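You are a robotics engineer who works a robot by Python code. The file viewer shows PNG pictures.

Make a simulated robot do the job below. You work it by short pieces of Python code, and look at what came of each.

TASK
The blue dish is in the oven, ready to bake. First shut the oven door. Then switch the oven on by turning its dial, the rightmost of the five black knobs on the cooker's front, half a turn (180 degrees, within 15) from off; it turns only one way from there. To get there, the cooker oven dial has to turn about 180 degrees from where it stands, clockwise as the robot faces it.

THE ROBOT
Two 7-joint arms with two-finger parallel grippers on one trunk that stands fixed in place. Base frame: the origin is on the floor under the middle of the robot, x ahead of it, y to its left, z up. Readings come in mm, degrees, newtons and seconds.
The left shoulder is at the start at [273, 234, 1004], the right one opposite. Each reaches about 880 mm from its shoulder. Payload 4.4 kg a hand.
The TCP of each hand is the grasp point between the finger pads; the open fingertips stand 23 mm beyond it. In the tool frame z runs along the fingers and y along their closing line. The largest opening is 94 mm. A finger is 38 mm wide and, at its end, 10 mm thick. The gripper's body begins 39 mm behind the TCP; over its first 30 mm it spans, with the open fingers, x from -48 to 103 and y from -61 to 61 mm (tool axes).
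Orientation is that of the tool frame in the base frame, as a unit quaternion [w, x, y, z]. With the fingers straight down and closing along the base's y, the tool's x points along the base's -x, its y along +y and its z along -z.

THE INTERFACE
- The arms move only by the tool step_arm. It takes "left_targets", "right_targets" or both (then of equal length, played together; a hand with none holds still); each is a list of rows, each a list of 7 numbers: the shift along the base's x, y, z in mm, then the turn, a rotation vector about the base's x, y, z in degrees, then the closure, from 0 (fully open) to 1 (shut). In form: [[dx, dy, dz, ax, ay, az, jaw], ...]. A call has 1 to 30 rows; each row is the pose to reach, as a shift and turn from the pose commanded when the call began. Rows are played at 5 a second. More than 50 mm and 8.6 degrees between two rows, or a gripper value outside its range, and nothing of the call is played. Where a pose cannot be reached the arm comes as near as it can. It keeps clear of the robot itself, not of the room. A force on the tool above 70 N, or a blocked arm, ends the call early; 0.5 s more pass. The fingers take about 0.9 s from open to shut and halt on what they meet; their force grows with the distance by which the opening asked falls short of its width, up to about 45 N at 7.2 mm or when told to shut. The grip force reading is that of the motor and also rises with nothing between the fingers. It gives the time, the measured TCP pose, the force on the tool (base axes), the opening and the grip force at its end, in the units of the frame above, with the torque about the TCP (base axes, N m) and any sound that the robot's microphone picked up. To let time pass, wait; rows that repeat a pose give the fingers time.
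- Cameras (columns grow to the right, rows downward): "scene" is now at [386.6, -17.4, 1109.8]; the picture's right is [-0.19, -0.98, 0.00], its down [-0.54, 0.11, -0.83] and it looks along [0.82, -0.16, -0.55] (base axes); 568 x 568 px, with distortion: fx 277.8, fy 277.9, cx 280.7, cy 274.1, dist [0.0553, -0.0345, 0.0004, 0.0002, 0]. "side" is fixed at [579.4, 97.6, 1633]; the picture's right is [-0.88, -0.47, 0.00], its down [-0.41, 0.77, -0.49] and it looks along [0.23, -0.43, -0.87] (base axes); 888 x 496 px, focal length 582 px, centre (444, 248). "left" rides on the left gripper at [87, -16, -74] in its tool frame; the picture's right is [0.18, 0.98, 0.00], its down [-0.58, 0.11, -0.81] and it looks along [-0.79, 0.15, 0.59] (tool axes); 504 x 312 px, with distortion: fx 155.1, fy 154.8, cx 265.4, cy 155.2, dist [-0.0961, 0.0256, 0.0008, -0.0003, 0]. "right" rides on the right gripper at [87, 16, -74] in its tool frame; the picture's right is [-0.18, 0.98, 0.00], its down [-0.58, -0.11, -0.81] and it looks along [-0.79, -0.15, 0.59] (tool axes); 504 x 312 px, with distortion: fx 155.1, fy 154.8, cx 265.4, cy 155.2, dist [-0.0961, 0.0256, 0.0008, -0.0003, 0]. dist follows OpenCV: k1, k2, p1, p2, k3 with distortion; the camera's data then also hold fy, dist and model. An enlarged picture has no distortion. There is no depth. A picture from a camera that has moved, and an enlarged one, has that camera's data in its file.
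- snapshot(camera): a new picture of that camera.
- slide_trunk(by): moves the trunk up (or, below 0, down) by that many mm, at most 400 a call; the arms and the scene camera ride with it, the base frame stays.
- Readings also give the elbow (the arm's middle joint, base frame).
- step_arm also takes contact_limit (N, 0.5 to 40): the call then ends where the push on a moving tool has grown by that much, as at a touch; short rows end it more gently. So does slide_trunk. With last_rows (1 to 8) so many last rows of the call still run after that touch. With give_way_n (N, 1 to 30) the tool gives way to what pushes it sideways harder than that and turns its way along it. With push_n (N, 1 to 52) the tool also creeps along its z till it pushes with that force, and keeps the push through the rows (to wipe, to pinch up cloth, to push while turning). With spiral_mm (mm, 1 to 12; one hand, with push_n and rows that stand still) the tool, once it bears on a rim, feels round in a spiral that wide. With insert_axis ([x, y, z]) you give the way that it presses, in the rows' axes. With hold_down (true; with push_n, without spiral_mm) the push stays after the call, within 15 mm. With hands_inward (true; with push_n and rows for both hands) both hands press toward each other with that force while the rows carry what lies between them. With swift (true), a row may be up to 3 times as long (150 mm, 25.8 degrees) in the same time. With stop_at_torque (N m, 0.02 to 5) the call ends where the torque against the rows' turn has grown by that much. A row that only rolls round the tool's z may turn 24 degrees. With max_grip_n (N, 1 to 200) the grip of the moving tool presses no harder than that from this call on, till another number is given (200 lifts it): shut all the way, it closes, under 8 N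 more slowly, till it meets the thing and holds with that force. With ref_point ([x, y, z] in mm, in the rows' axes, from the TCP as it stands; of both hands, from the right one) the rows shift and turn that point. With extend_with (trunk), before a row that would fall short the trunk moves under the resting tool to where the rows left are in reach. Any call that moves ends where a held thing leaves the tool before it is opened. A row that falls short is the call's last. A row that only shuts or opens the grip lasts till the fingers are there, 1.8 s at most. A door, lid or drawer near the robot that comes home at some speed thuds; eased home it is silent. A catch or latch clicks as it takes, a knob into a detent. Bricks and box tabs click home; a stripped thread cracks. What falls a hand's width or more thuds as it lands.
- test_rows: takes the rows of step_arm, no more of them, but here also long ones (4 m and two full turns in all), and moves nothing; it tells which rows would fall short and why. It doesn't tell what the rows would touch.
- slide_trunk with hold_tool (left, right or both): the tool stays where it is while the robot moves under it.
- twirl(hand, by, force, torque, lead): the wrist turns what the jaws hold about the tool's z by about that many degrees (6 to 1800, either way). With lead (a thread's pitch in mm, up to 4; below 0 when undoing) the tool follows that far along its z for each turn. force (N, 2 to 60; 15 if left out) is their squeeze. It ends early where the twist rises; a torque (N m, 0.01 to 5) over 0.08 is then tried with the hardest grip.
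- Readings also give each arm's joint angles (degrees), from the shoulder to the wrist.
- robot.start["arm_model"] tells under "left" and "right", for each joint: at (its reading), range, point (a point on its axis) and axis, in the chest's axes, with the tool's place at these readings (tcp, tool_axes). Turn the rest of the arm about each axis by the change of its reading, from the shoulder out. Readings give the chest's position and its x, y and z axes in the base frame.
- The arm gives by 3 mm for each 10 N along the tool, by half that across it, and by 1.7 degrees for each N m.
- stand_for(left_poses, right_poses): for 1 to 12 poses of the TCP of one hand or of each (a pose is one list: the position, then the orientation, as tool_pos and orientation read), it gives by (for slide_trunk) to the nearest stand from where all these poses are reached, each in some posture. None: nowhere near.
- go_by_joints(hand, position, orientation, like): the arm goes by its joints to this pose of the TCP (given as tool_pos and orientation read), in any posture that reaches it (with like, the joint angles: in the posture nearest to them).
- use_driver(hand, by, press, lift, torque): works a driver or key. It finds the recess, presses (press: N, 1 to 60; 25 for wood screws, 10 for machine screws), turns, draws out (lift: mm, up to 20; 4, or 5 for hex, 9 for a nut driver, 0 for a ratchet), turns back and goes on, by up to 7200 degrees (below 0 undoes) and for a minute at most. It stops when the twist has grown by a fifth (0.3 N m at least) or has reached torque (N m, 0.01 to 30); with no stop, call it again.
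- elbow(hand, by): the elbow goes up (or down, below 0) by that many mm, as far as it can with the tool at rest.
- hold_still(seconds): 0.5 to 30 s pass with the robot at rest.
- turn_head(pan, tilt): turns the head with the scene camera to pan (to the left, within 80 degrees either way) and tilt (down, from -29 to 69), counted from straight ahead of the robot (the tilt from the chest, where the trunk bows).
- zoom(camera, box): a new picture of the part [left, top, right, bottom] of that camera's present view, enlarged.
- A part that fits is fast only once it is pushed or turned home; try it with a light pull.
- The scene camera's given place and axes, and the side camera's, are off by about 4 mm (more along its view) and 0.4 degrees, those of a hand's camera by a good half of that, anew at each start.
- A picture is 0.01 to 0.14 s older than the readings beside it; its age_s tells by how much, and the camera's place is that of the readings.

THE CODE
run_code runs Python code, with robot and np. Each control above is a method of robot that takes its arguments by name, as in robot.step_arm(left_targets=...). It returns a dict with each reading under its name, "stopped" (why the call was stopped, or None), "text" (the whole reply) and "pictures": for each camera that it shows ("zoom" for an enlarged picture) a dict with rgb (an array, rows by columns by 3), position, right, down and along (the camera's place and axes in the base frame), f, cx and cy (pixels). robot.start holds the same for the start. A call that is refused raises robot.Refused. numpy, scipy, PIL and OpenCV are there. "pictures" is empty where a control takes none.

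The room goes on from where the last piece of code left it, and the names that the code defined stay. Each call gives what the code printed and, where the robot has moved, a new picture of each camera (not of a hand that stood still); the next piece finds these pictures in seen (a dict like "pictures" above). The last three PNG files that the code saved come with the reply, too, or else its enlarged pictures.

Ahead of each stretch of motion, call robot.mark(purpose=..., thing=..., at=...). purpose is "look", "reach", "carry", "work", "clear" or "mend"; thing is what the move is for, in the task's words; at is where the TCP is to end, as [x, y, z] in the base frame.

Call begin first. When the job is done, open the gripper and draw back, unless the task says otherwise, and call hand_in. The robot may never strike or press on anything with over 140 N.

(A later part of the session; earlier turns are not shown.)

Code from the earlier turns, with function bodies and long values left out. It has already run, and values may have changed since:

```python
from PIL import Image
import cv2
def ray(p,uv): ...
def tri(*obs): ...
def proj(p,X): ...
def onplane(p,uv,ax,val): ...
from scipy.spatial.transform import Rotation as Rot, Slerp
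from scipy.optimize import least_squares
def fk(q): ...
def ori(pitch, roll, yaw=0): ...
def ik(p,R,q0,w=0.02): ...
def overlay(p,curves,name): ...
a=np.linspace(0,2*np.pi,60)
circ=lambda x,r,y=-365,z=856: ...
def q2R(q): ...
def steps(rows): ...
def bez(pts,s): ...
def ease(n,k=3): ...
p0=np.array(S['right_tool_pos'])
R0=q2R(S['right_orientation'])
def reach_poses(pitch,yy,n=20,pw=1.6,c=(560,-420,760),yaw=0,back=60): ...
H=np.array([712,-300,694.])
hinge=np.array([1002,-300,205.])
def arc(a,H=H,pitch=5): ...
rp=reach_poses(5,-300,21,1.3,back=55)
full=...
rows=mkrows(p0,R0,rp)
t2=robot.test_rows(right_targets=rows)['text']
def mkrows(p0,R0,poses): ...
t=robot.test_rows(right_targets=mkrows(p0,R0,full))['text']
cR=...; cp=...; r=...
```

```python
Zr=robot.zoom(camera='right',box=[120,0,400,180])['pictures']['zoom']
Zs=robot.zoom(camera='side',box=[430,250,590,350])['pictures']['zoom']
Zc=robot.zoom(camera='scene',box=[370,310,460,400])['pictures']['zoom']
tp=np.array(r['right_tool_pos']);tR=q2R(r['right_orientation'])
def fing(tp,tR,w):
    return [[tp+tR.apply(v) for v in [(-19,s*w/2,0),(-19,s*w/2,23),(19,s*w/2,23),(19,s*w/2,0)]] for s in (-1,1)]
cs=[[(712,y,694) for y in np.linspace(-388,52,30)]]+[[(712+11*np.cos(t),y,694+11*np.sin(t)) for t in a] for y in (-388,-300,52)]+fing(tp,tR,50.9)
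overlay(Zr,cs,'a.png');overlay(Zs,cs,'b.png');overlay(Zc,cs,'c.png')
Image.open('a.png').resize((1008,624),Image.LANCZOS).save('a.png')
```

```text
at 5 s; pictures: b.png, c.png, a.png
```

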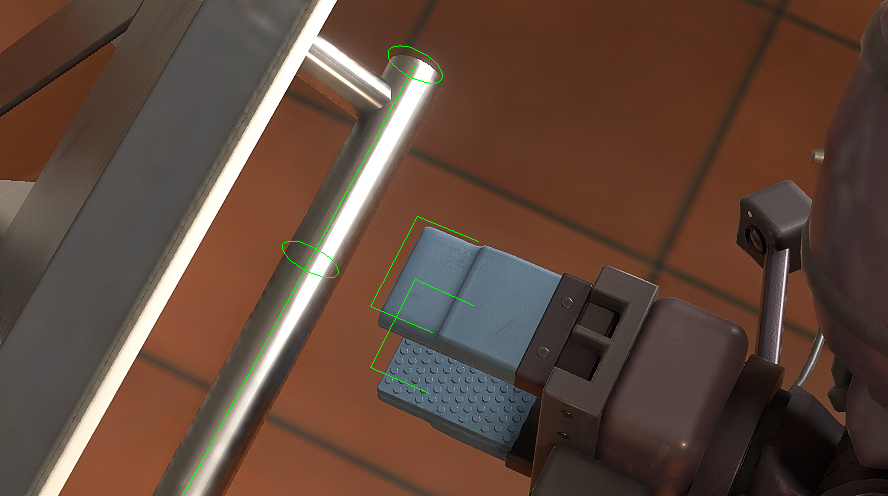

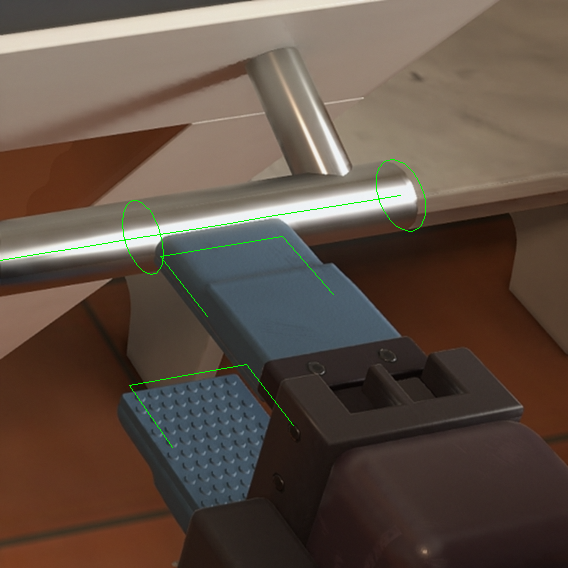

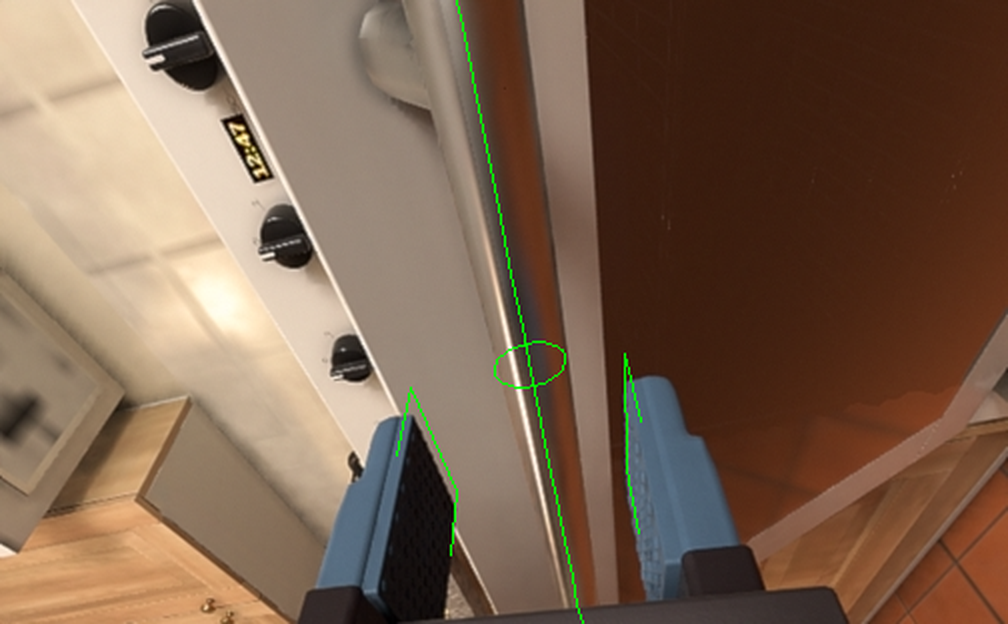

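```python
def brief(r):
    for l in r['text'].split('\n'):
        if not l.startswith(('left','chest axes','head','trunk')): print(l)
    print('stopped:',r['stopped'])
H=np.array([713,-300,694.])
ps=[(cp+(H-cp)*s,cR,j) for s,j in ((0.25,.45),(0.6,.45),(0.88,.5),(1,.55),(1,1))]
r=robot.step_arm(right_targets=mkrows(cp,cR,ps),max_grip_n=25);brief(r)
cp=H.copy()
```

```text
t: 7.9
right_tool_pos: [714.6, -301.1, 693.7]
right_orientation: [-0.478, 0.523, -0.522, 0.476]
right_ft_force: [-0.6, 1.0, -1.6]
right_ft_torque: [0.0, -0.07, 0.0]
right_gripper_width: 21.8
right_gripper_force: 22.8
right_joint angles: [-49.5, 144.1, 41.0, 114.2, -31.0, -85.4, 56.8]
right_elbow: [524.7, -475.5, 1007.9]
right joints allow a turn about the tool's z of: [120.0, -230.0]
chest position: [224.0, 1.7, 1006.6]
stopped: None
at 8 s; pictures: scene, right, side
```

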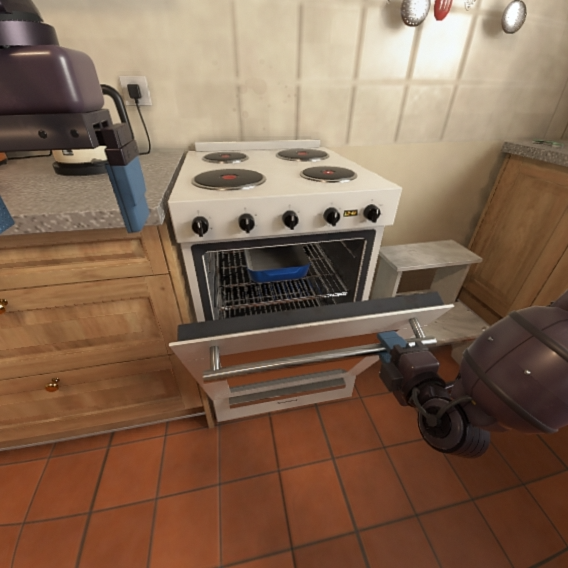

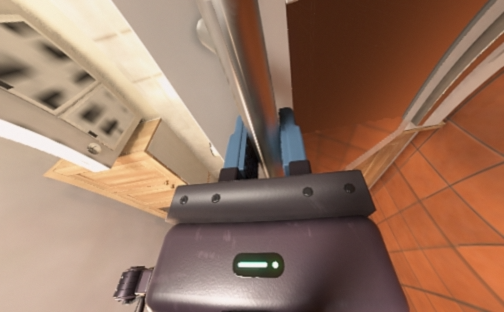

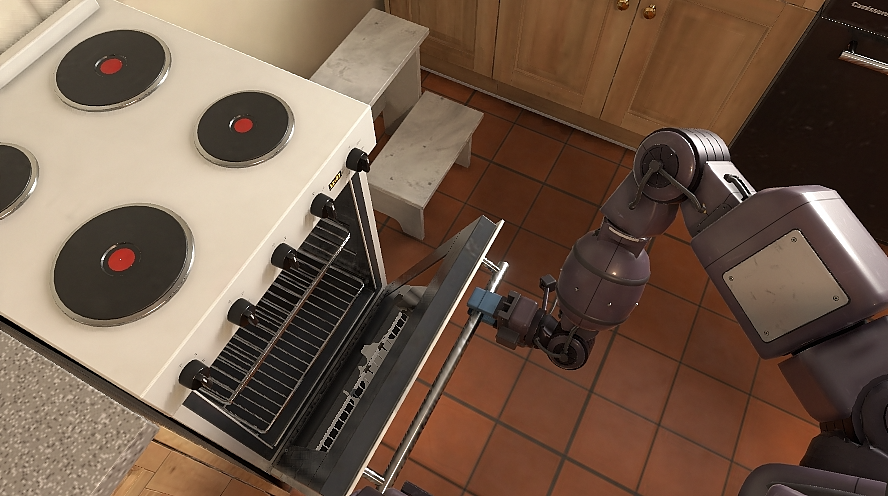

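```python
hinge=np.array([1000,-300,203.])
robot.mark(purpose='work',thing='oven door',at=arc(25.1,H)[0].round().tolist())
ps=[(*arc(23*s,H),1) for s in ease(16,4)]
rows=mkrows(cp,cR,ps);print(steps(rows))
r=robot.step_arm(right_targets=rows,give_way_n=14);brief(r);print(ps[-1][0])
cp,cR=ps[-1][:2]
F=np.array(r['right_ft_force'])
if r['stopped'] is None and np.linalg.norm(F)<22 and np.linalg.norm(np.array(r['right_tool_pos'])-cp)<8:
    ps=[(*arc(23+0.4*i,H),1) for i in range(1,9)]
    r=robot.step_arm(right_targets=mkrows(cp,cR,ps),contact_limit=14);brief(r)
```

```text
(np.float64(17.6), np.float64(1.8))
t: 11.5
right_tool_pos: [933.9, -300.1, 768.7]
right_orientation: [0.362, -0.607, 0.608, -0.361]
right_ft_force: [13.8, 0.6, -5.6]
right_ft_torque: [-0.06, 0.18, -0.01]
right_gripper_width: 21.8
right_gripper_force: 22.6
right_joint angles: [-37.1, 148.6, 52.4, 82.2, 11.6, -31.3, 29.7]
right_elbow: [549.8, -437.8, 1055.6]
right joints allow a turn about the tool's z of: [170.0, -190.0]
chest position: [224.4, 0.3, 1006.2]
stopped: None
[ 927.66409115 -300.          767.10771692]
t: 13.5
right_tool_pos: [946.4, -301.6, 770.3]
right_orientation: [-0.349, 0.615, -0.614, 0.351]
right_ft_force: [-2.1, -0.5, -5.1]
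right_ft_torque: [0.05, 0.06, -0.01]
right_gripper_width: 21.7
right_gripper_force: 22.1
right_joint angles: [-50.8, 146.4, 74.7, 77.6, 22.9, -31.2, 5.4]
right_elbow: [538.9, -456.8, 1014.9]
right joints allow a turn about the tool's z of: [180.0, -180.0]
chest position: [223.1, 0.4, 1007.7]
heard: click
stopped in row 7 (right hand): the force on the tool changed by as much as was asked; the commanded pose now lies on the row's line, as far along as the tool got
stopped: stopped in row 7 (right hand): the force on the tool changed by as much as was asked; the commanded pose now lies on the row's line, as far along as the tool got
at 13 s; pictures: scene, right, side
```

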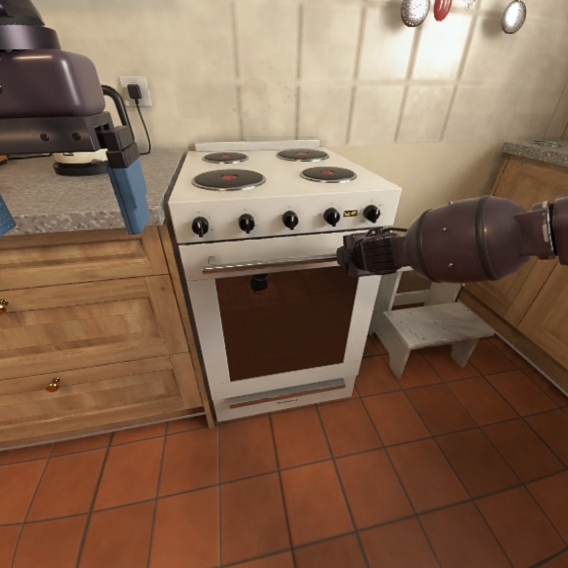

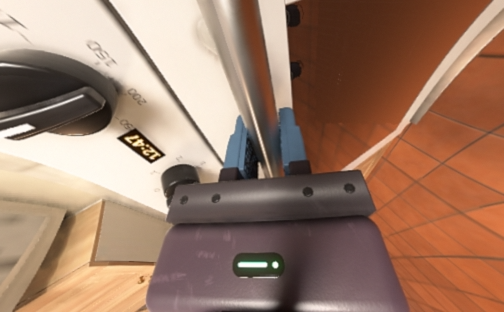

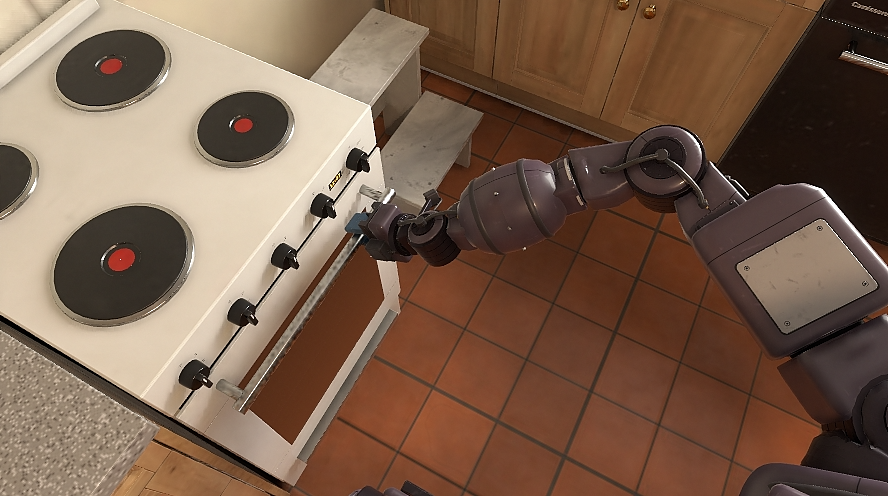

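```python
A=robot.zoom(camera='side',box=[130,350,290,450])['pictures']['zoom']
B=robot.zoom(camera='scene',box=[160,200,240,280])['pictures']['zoom']
C=seen['right']
def dial(y=-365,z=855.5,dx=0):
    return [circ(998+dx,19,y,z),circ(977+dx,17.3,y,z),[(966+dx,y+4,z+17),(966+dx,y-4,z+17),(966+dx,y-4,z-17),(966+dx,y+4,z-17),(966+dx,y+4,z+17)]]
def overlay(p,curves,name,k=1):
    im=cv2.resize(np.ascontiguousarray(p['rgb']),None,fx=k,fy=k,interpolation=cv2.INTER_CUBIC)
    for c in curves:
        pts=((np.array([proj(p,X) for X in c])+.5)*k-.5).round().astype(np.int32)
        cv2.polylines(im,[pts],False,(0,255,0),1)
    Image.fromarray(im).save(name)
clock=[(997.3,-295.6,863.5),(997.3,-331.3,863.5),(997.3,-331.3,847.6),(997.3,-295.6,847.6),(997.3,-295.6,863.5)]
overlay(C,dial()+[clock],'a.png',2);overlay(A,[],'b.png');overlay(B,[],'c.png')
print(C['position'])
```

```text
[ 874.3 -386.6  792.9]
at 13 s; pictures: a.png, b.png, c.png
```

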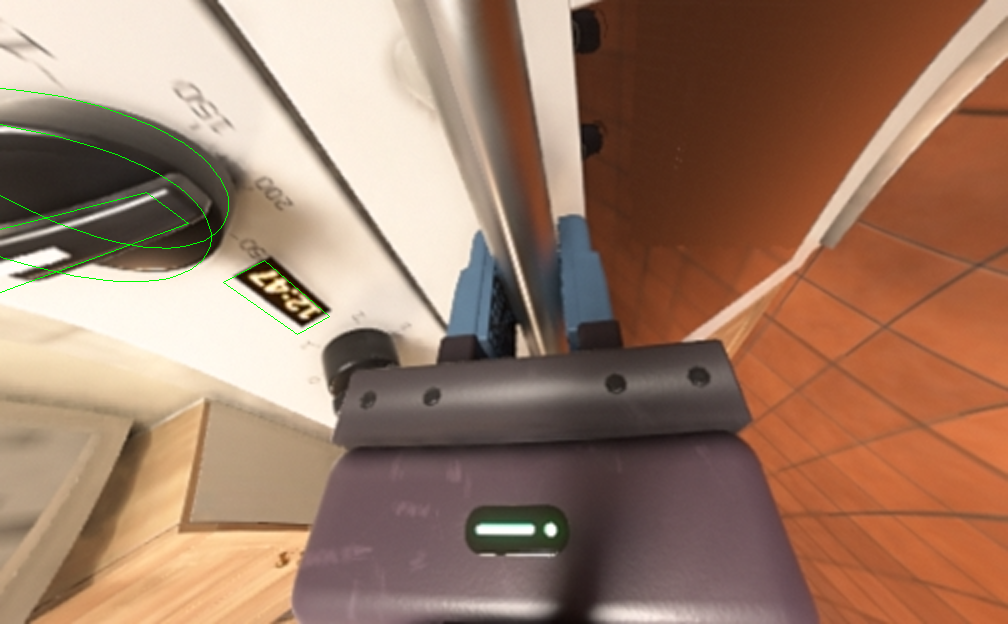

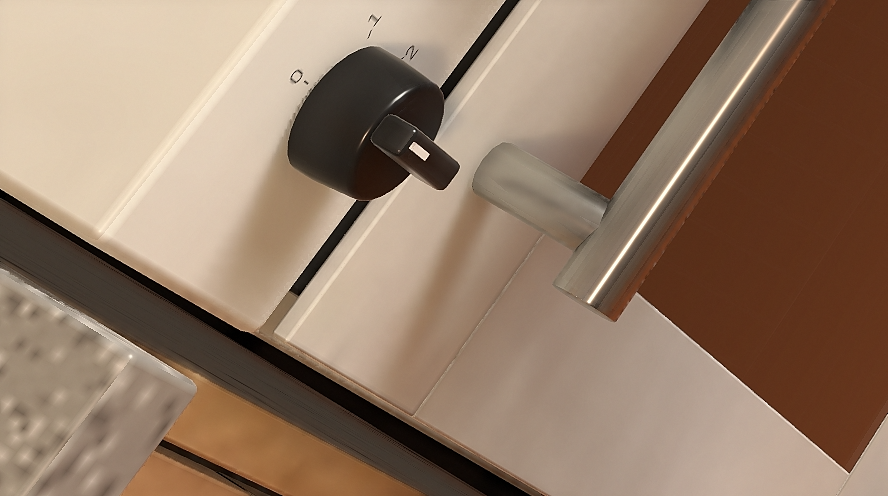

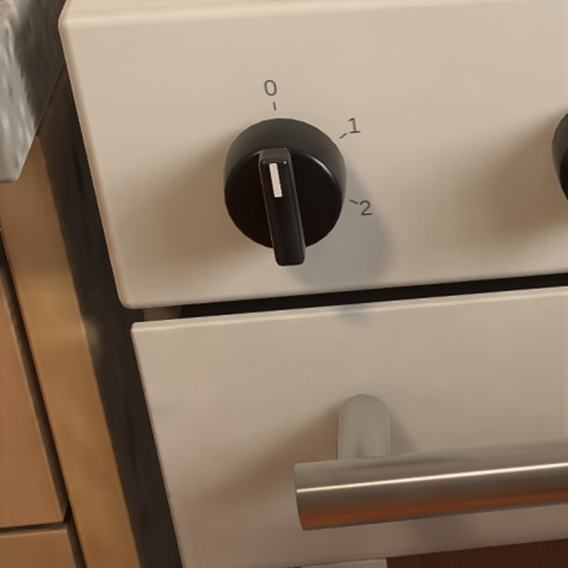

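```python
print('door TL',tri((B,(132,327)),(A,(284,340))))
print('panel BL',tri((B,(123,306)),(A,(253,330))))
print('k1 0',tri((B,(270,88)),(A,(296,76))))
cp,cR=arc(25.1,H);print(cp, (q2R(r['right_orientation'])*cR.inv()).as_rotvec(degrees=True))
pre=np.array([918,-365.5,854.5]);R1=ori(0,-180)
d=cR.apply([0,0,1]);sl=Slerp([0,1],Rot.concatenate([cR,R1]))
ps=[(cp,cR,0.52)]
out=cp-d*48
ps+=[(cp-d*k,cR,0.52) for k in (8,24,42)]
for s in ease(14,2):
    ps.append((bez([cp-d*42,cp-d*85,[880,-365,854.5],pre],s),sl(s),0.52+0.16*s))
rows=mkrows(cp,cR,ps);print(steps(rows),robot.test_rows(right_targets=rows)['text'])
for p,R,j in ps:
    w=94*(1-j)/2+10
    pts=np.array([p+R.apply(v) for v in [(x,y,23) for x in (-19,19) for y in (-w,w)]+[(x,y,-39) for x in (-48,103) for y in (-61,0,61)]])
    print(p.round(),pts[:,0].max().round(),(np.hypot(pts[:,0]-945,pts[:,2]-770)-11).min().round())
```

```text
door TL (array([995.4, 104.1, 808.4]), [2.0, 2.0])
panel BL (array([1002.6,  106.4,  812.8]), [1.5, 1.5])
k1 0 (array([1000.3,   48.2,  884. ]), [1.5, 1.5])
[ 948.38367125 -300.          769.37951464] [-0.18084972  0.57102477 -0.01069678]
(np.float64(18.0), np.float64(7.2)) every row is in reach
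[ 948. -300.  769.] 985.0 25.0
[ 941. -300.  773.] 978.0 25.0
[ 928. -300.  781.] 964.0 20.0
[ 912. -300.  790.] 948.0 24.0
[ 908. -300.  793.] 944.0 25.0
[ 901. -302.  799.] 937.0 27.0
[ 895. -306.  805.] 930.0 30.0
[ 891. -312.  811.] 925.0 34.0
[ 888. -318.  818.] 922.0 37.0
[ 887. -325.  824.] 920.0 38.0
[ 887. -333.  831.] 918.0 40.0
[ 888. -340.  836.] 919.0 41.0
[ 891. -347.  842.] 920.0 43.0
[ 895. -354.  846.] 922.0 45.0
[ 900. -359.  850.] 926.0 48.0
[ 906. -363.  853.] 931.0 50.0
[ 914. -365.  854.] 937.0 53.0
[ 918. -366.  854.] 941.0 55.0
at 13 s; pictures: scene, side
```

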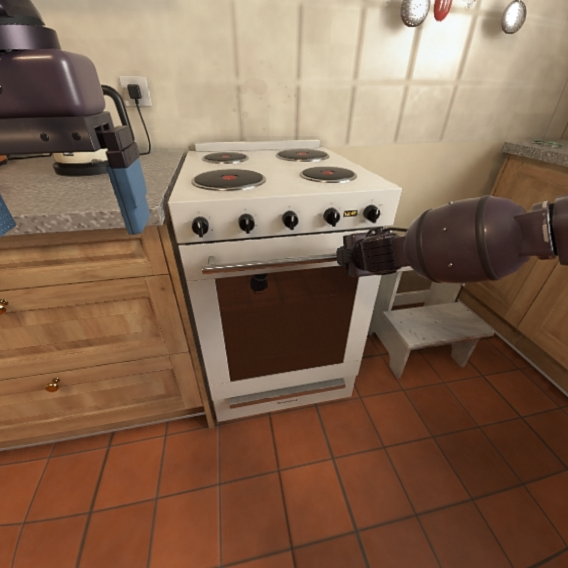

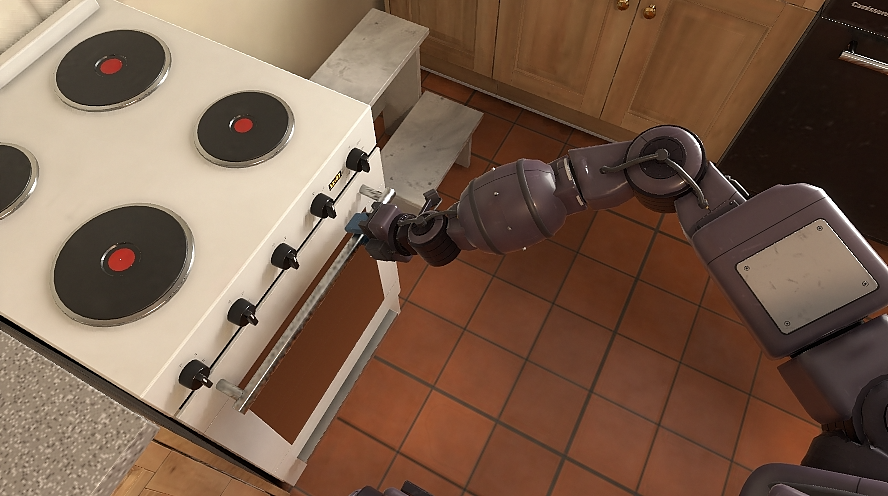

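```python
cp=np.array(r['right_tool_pos'])+[0.5,0.5,0.3];cR=q2R(r['right_orientation'])
d=cR.apply([0,0,1]);sl=Slerp([0,1],Rot.concatenate([cR,R1]))
pre=np.array([925,-365.5,854.])
robot.mark(purpose='clear',thing='oven door handle',at=cp.round().tolist())
r=robot.step_arm(right_targets=[[0,0,0,0,0,0,0.54]]);print(r['right_gripper_width'],r['right_tool_pos'],r['right_ft_force'],r['stopped'])
cp=np.array(r['right_tool_pos']);cR=q2R(r['right_orientation']);sl=Slerp([0,1],Rot.concatenate([cR,R1]))
ps=[(cp-d*k,cR,0.54) for k in (8,22,38)]
for s in ease(15,2)[1:]:
    s=(s-ease(15,2)[0])/(1-ease(15,2)[0])
    ps.append((bez([cp-d*38,cp-d*85,[885,-365,854],pre],s),sl(min(s,1)),0.54+0.16*s))
rows=mkrows(cp,cR,ps);print(steps(rows))
if r['right_gripper_width']>38:
    robot.mark(purpose='reach',thing='oven dial',at=[953,-365,854])
    r=robot.step_arm(right_targets=rows);brief(r)
```

```text
43.6 [948.3, -300.1, 770.0] [0.9, -1.0, 0.1] None
(np.float64(16.0), np.float64(7.0))
t: 18.5
right_tool_pos: [922.7, -365.0, 854.5]
right_orientation: [0.002, 0.706, 0.0, 0.708]
right_ft_force: [-0.1, -0.3, 0.4]
right_ft_torque: [0.04, -0.04, 0.03]
right_gripper_width: 27.5
right_gripper_force: 0.1
right_joint angles: [-39.6, 138.0, 56.4, 87.0, -28.0, -47.7, -35.7]
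right_elbow: [508.4, -493.6, 1057.6]
right joints allow a turn about the tool's z of: [220.0, -150.0]
chest position: [222.9, 0.4, 1007.4]
stopped: None
at 18 s; pictures: scene, right, side
```

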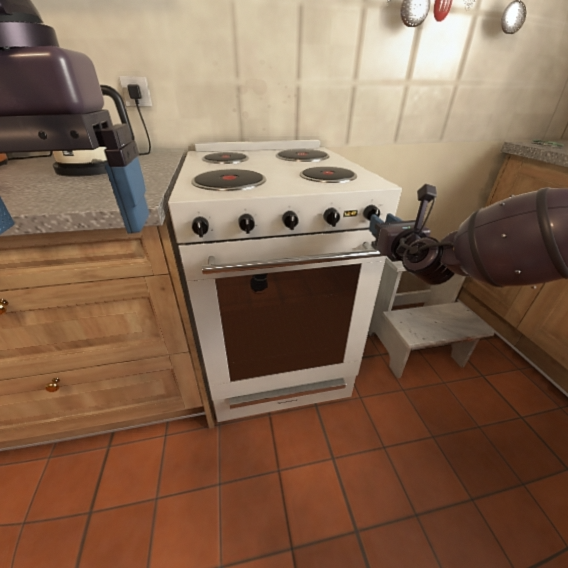

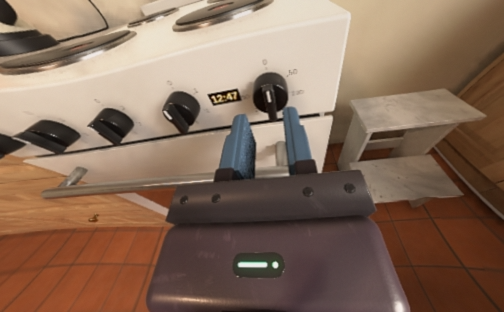

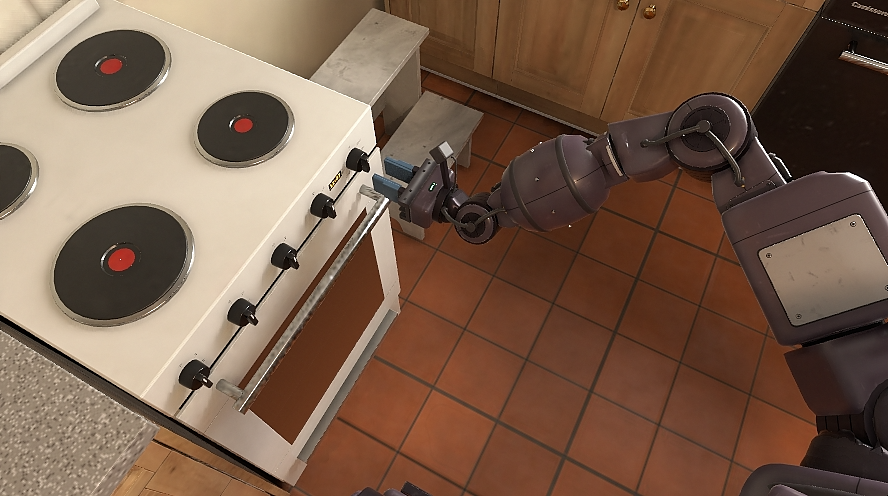

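```python
Zr=robot.zoom(camera='right',box=[195,50,345,150])['pictures']['zoom']
Zs=robot.zoom(camera='side',box=[330,140,430,205])['pictures']['zoom']
Zc=robot.zoom(camera='scene',box=[352,193,407,248])['pictures']['zoom']
tp=np.array(r['right_tool_pos']);tR=q2R(r['right_orientation'])
cs=dial()+fing(tp,tR,27.5)
overlay(Zr,cs,'a.png',2);overlay(Zs,cs,'b.png');overlay(Zc,cs,'c.png',2)
```

```text
at 18 s; pictures: a.png, b.png, c.png
```

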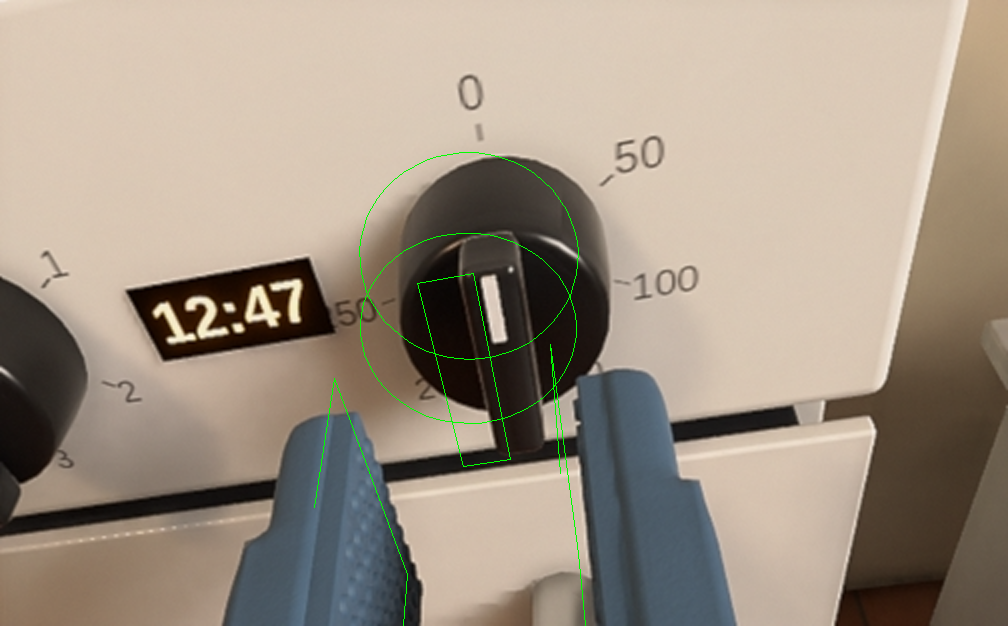

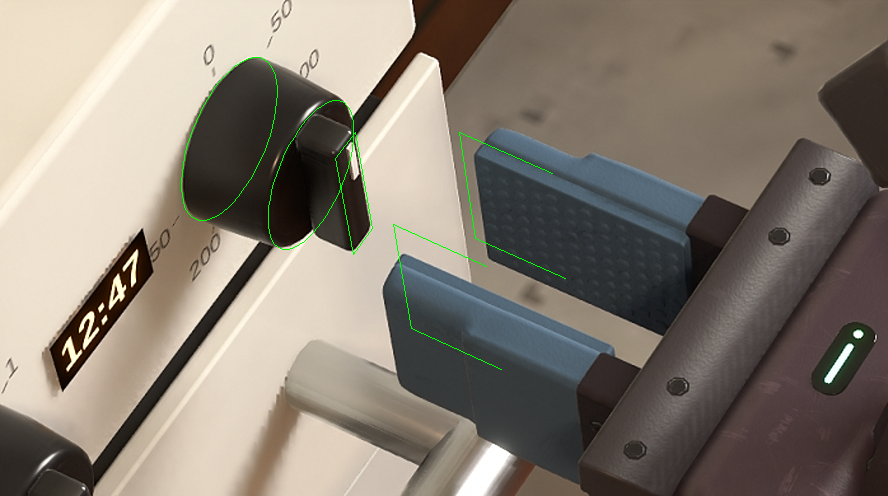

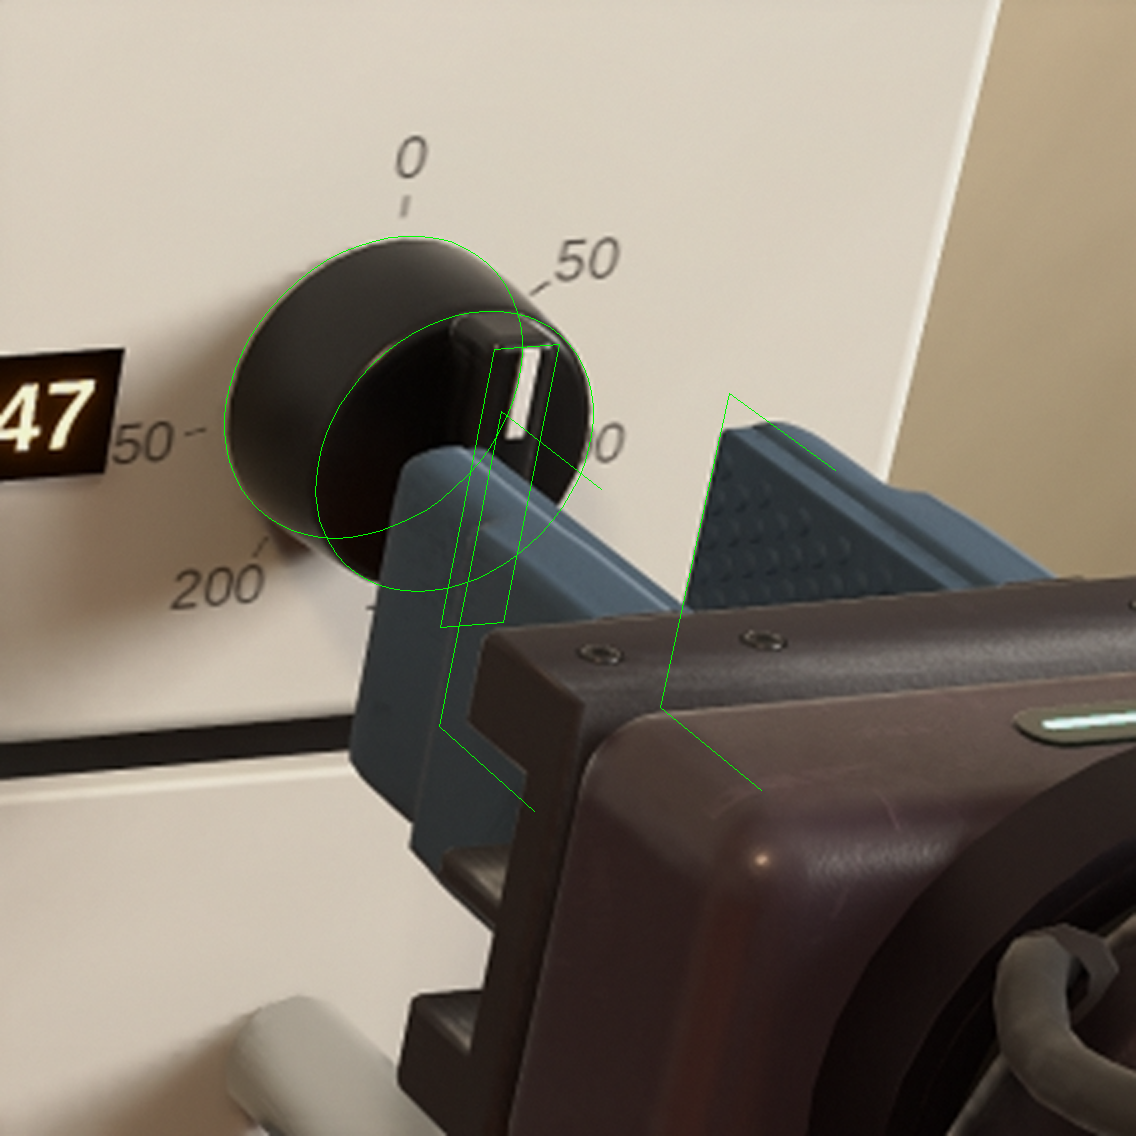

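```python
h=lambda u,v:((u+.5)/2-.5,(v+.5)/2-.5)
feat=[((998.6,-364.9,883.9),h(471,92)),((998.4,-365.1,878),h(479,132)),((998.3,-384.7,866.8),h(606,181)),((998.5,-342.8,851.5),h(389,302)),((965.1,-365.2,872.9),h(488,276)),((964.6,-364.9,862.3),h(500,343)),((998,-295.6,863.5),h(126,290)),((998,-331.3,863.5),h(309,257)),((998,-331.5,847.6),h(336,332)),((998,-296,847.6),h(163,362))]
K=np.array([[Zr['f'],0,Zr['cx']],[0,Zr['f'],Zr['cy']],[0,0,1]])
def cam(x):
    Rr=Rot.from_rotvec(x[3:],degrees=True);c=dict(Zr);c['position']=Zr['position']+x[:3]
    for k in('right','down','along'):c[k]=Rr.apply(Zr[k])
    return c
sol=least_squares(lambda x:np.r_[np.concatenate([proj(cam(x),X)-uv for X,uv in feat]),x[3:]*2],np.zeros(6))
print(sol.x.round(2),np.abs(sol.fun).max());Zr2=cam(sol.x)
print('0',tri((Zc,h(411,157)),(Zs,(209,55))),'white',tri((Zc,h(532,350)),(Zs,(351,146))))
a1=tri((Zc,h(722,430)),(Zs,(474,157)),(Zr2,h(578,377)));a2=tri((Zc,h(484,447)),(Zs,(403,254)),(Zr2,h(358,412)))
print(a1,a2,(a1[0]+a2[0])/2,tp+tR.apply([19,0,23]))
print(tri((Zc,h(722,430)),(Zs,(474,157))),tri((Zc,h(484,447)),(Zs,(403,254))))
print('pad bottom',onplane(Zs,(488,259),1,a1[0][1]))
print('screws',tri((Zc,h(600,654)),(Zs,(636,450))),tri((Zc,h(762,640)),(Zs,(678,385))))
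zz=tri((Zc,h(762,640)),(Zs,(678,385)))[0][2]
print([onplane(Zs,uv,2,zz) for uv in ((636,450),(678,385),(779,236),(820,175))])
print('door TR',tri((Zs,(438,58)),(Zr2,h(875,430))))
```

```text
[-5.19  5.72  3.68  0.19 -0.   -0.25] 1.0910903873393352
0 (array([ 998.5, -364.8,  883.9]), [0.1, 0.1]) white (array([ 964.7, -365.2,  872.6]), [0.1, 0.1])
(array([ 940.7, -376. ,  871.3]), [0.2, 0.3, 0.3]) (array([ 940.8, -347. ,  871.4]), [0.1, 0.3, 0.2]) [ 940.75 -361.5   871.35] [ 945.64614406 -365.0111473   873.56500324]
(array([ 940.4, -375.7,  871.5]), [0.1, 0.1]) (array([ 940.5, -346.8,  871.6]), [0.2, 0.2])
pad bottom [ 940.8 -376.   834.3]
screws (array([ 869.3, -321.8,  879.5]), [0.2, 0.2]) (array([ 869.7, -339.8,  879.3]), [0.3, 0.3])
[array([ 869.4, -322.1,  879.3]), array([ 869.7, -340.1,  879.3]), array([ 869.5, -383. ,  879.3]), array([ 869.6, -401. ,  879.3])]
door TR (array([ 992.4, -435.7,  808.5]), [0.3, 0.3])
at 18 s; pictures: none, as the robot has not moved
```

```python
rows=[[8,-1.8,1.4,0,0,0,.7],[19,-3.5,2.7,0,0,0,.7],[29,-3.5,2.7,0,0,0,.75],[33.5,-3.5,2.7,0,0,0,.8],[33.5,-3.5,2.7,0,0,0,1]]
r=robot.step_arm(right_targets=rows,max_grip_n=28);brief(r)
Zr=robot.zoom(camera='right',box=[195,60,345,160])['pictures']['zoom']
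Zs=robot.zoom(camera='side',box=[330,140,410,190])['pictures']['zoom']
```

```text
t: 21.3
right_tool_pos: [957.8, -370.3, 857.1]
right_orientation: [-0.001, 0.708, 0.0, 0.706]
right_ft_force: [0.6, -0.6, 1.2]
right_ft_torque: [0.01, 0.03, 0.07]
right_gripper_width: 8.7
right_gripper_force: 27.1
right_joint angles: [-40.3, 142.2, 56.5, 78.4, -27.9, -43.2, -32.2]
right_elbow: [526.7, -471.4, 1050.7]
right joints allow a turn about the tool's z of: [220.0, -150.0]
chest position: [222.8, 0.4, 1007.4]
stopped: None
at 21 s; pictures: scene, right, side, 060_zoom.png, 061_zoom.png
```

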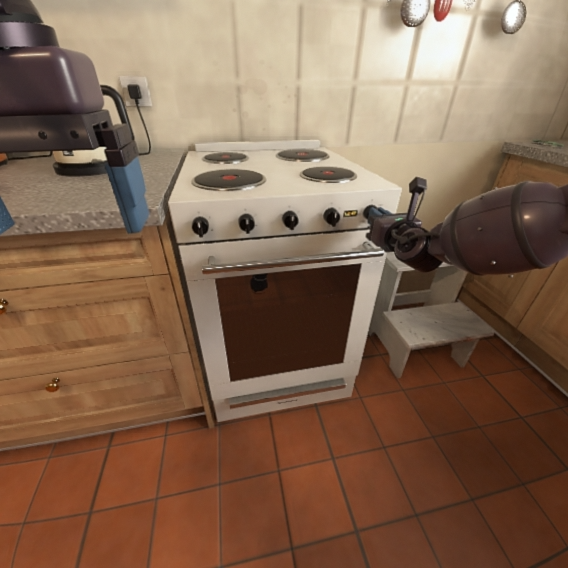

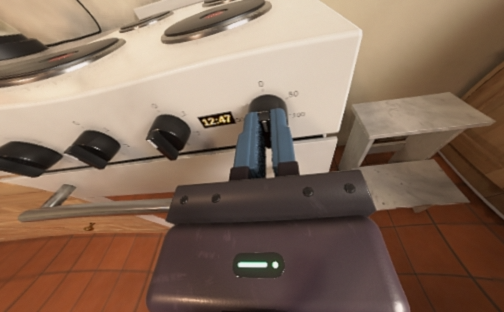

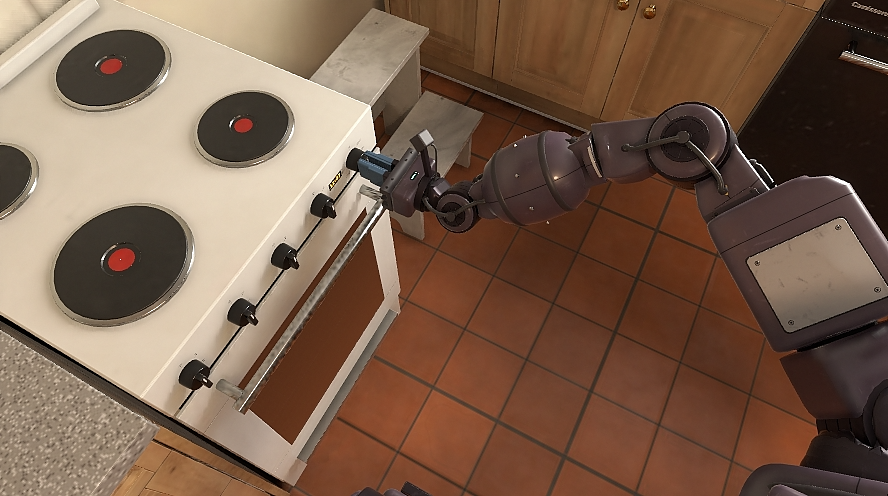

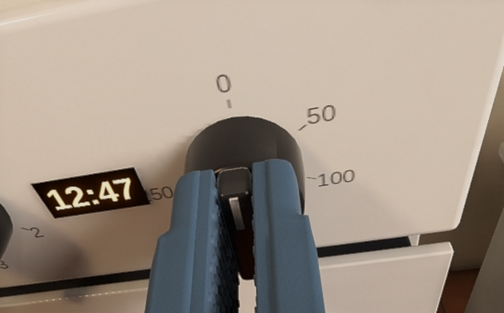

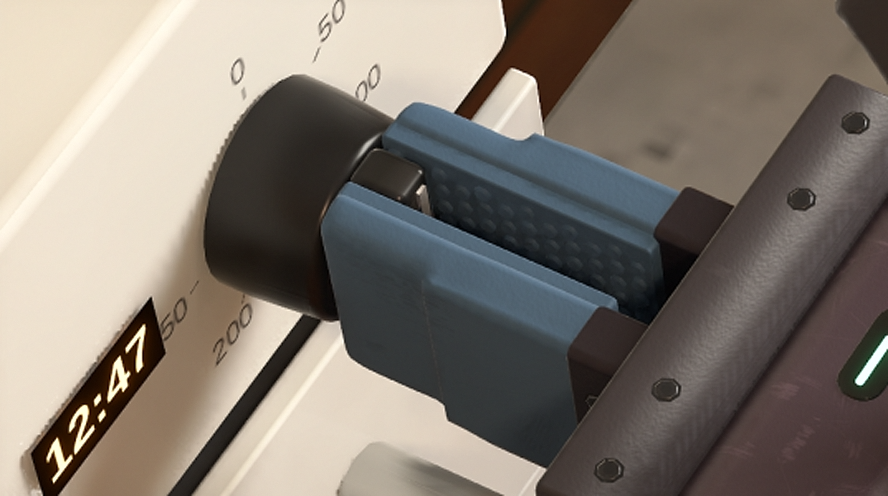

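```python
rows=[[0,0,0,float(181*s),0,0,1] for s in ease(17,3)]
t=robot.test_rows(right_targets=rows)['text'];print(t)
if 'every row' in t:
    robot.mark(purpose='work',thing='oven dial',at=[958,-370,857])
    r=robot.step_arm(right_targets=rows,stop_at_torque=0.8);brief(r)
    Zr=robot.zoom(camera='right',box=[195,60,345,160])['pictures']['zoom']
    Zs=robot.zoom(camera='side',box=[330,140,450,220])['pictures']['zoom']
```

```text
every row is in reach
t: 25.2
right_tool_pos: [958.7, -370.0, 856.5]
right_orientation: [0.709, 0.008, 0.706, 0.007]
right_ft_force: [2.9, -0.2, 1.7]
right_ft_torque: [-0.02, -0.2, 0.03]
right_gripper_width: 8.7
right_gripper_force: 26.9
right_joint angles: [-55.4, 139.4, 79.4, 77.8, -31.0, -39.4, 138.6]
right_elbow: [509.2, -490.5, 1015.2]
right joints allow a turn about the tool's z of: [40.0, -330.0]
chest position: [222.7, 0.4, 1007.9]
stopped: None
at 25 s; pictures: scene, right, side, 065_zoom.png, 066_zoom.png
```

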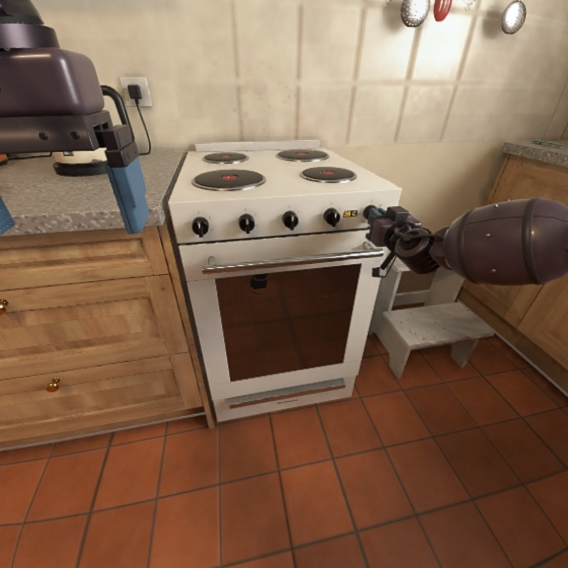

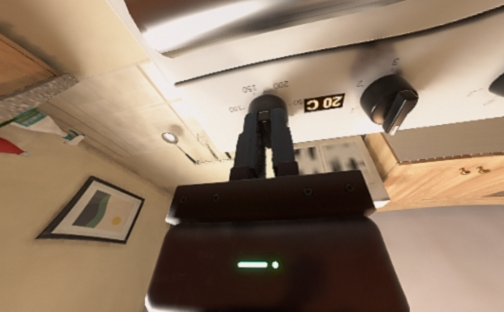

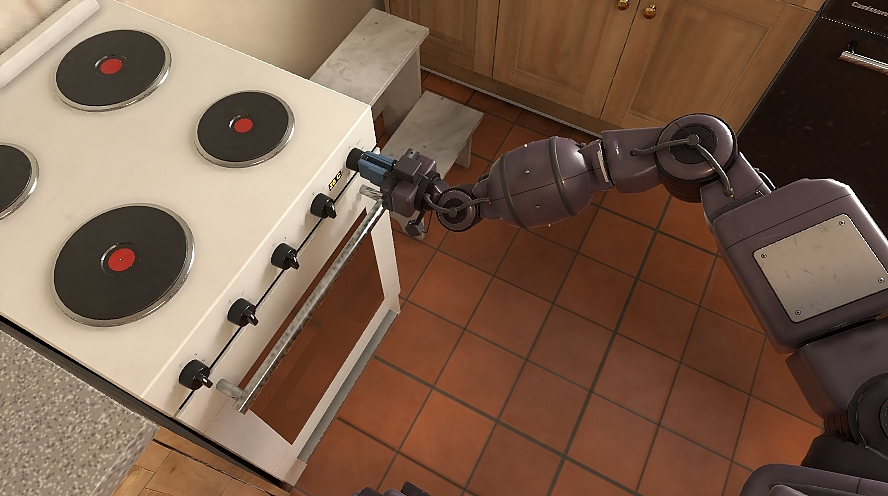

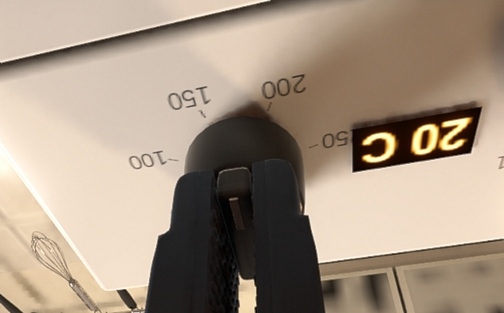

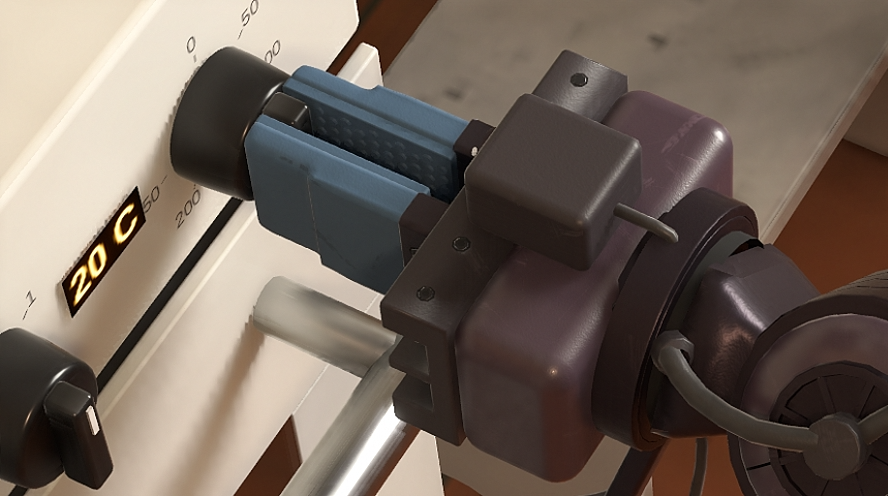

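```python
rows=[[0,0,0,0,0,0,.72]]+[[-130*s,-15*s*s,0,0,0,0,float(.72*(1-s))] for s in map(float,ease(8,3))]
rows[-1][6]=0.0
t=robot.test_rows(right_targets=rows)['text'];print(t)
if 'every row' in t:
    robot.mark(purpose='clear',thing='oven dial',at=[828,-385,857])
    r=robot.step_arm(right_targets=rows);brief(r)
    E1=robot.zoom(camera='scene',box=[160,175,410,425])['pictures']['zoom']
    E2=robot.zoom(camera='scene',box=[320,175,400,255])['pictures']['zoom']
    E3=robot.zoom(camera='side',box=[310,135,410,200])['pictures']['zoom']
```

```text
every row is in reach
t: 27.8
right_tool_pos: [826.9, -385.1, 854.9]
right_orientation: [0.707, 0.006, 0.707, 0.007]
right_ft_force: [0.7, 0.3, 0.4]
right_ft_torque: [0.01, 0.0, 0.01]
right_gripper_width: 93.8
right_gripper_force: 0.0
right_joint angles: [-46.2, 123.3, 64.7, 106.5, -31.5, -52.7, 136.7]
right_elbow: [432.2, -554.3, 1055.3]
right joints allow a turn about the tool's z of: [40.0, -330.0]
chest position: [223.1, 0.3, 1007.2]
stopped: None
at 28 s; pictures: scene, right, side, 070_zoom.png, 071_zoom.png, 072_zoom.png
```

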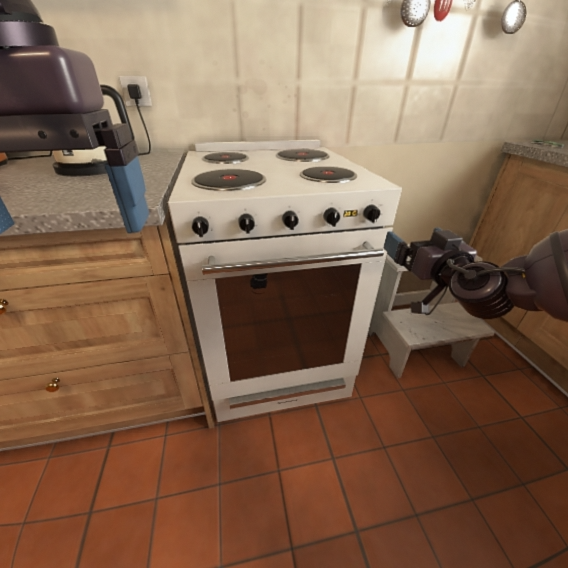

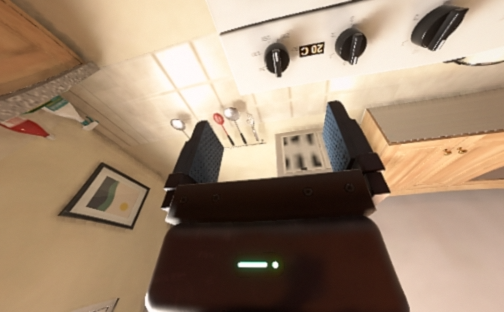

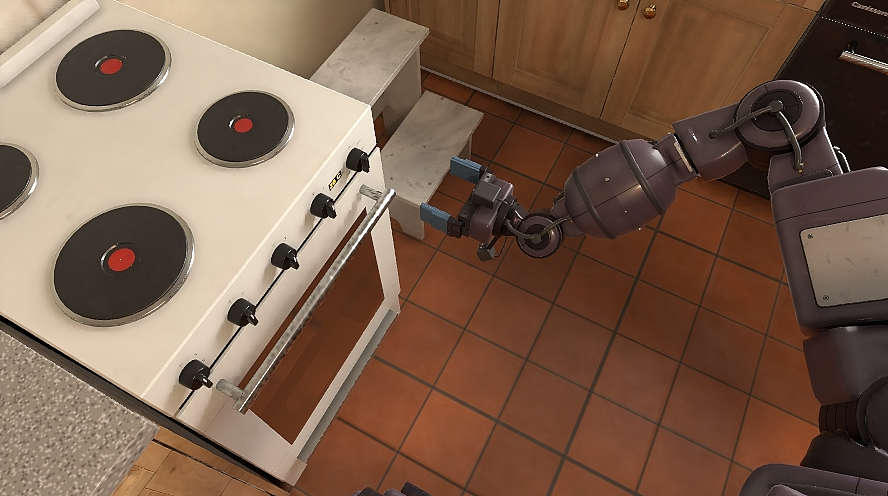

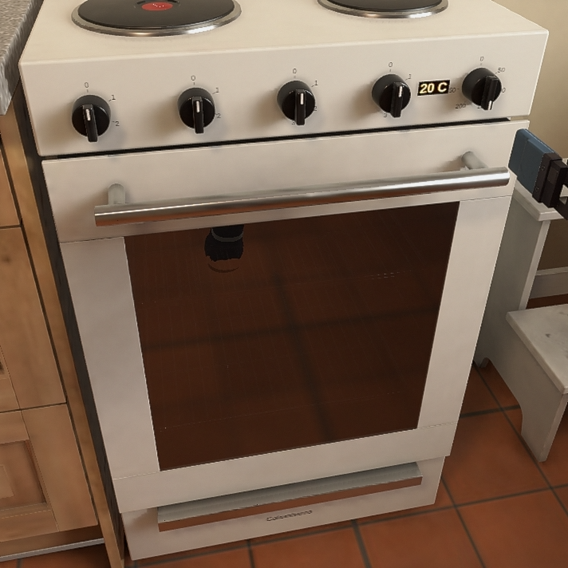

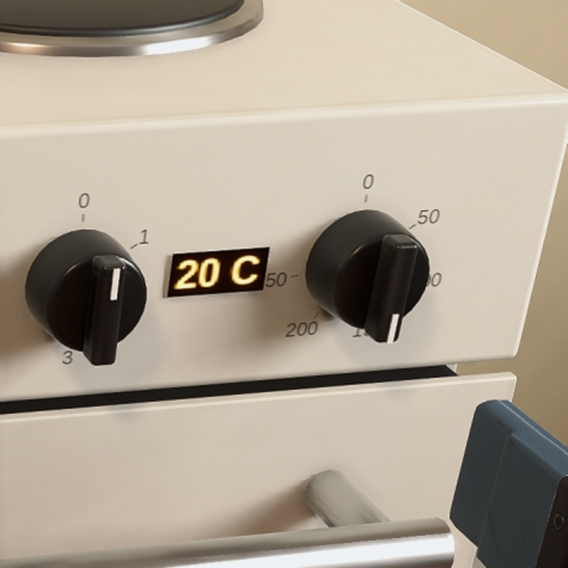

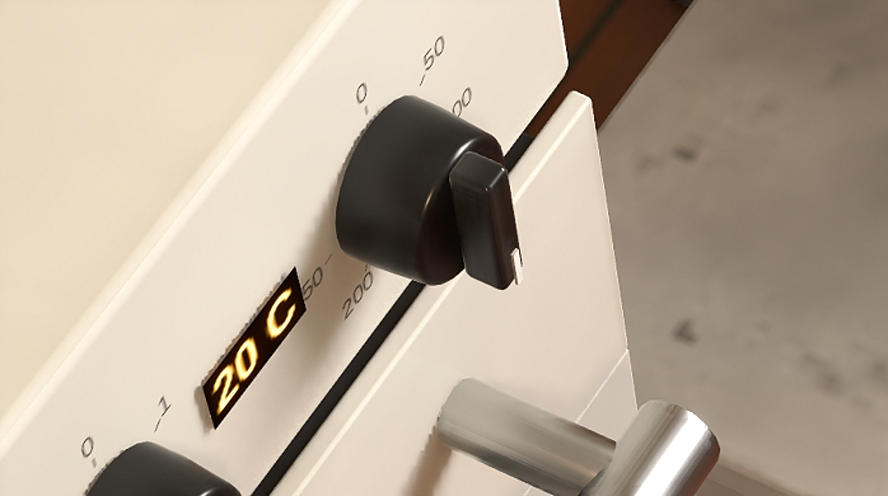

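```python
w=tri((E2,(393,341)),(E3,(520,281)))[0];print(w,'angle',np.degrees(np.arctan2(-(w[1]+365),w[2]-855.5))%360)
E4=robot.zoom(camera='side',box=[360,270,430,330])['pictures']['zoom']
E5=robot.zoom(camera='scene',box=[330,355,380,405])['pictures']['zoom']
T=tri((E2,(516,377)),(E3,(591,97)))[0];print('door TR',T)
print('door BR',onplane(E1,(450,455),1,T[1]),'drawer BR',onplane(E1,(434,505),1,T[1]),onplane(seen['side'],(400,297),1,T[1]))
```

```text
[ 964.1 -364.7  839.6] angle 181.08092418666072
door TR [ 992.9 -435.7  807.8]
door BR [ 992.8 -435.7  206.8] drawer BR [1004.8 -435.7   48.3] [ 999.4 -435.7  152.3]
at 28 s; pictures: 074_zoom.png, 075_zoom.png
```

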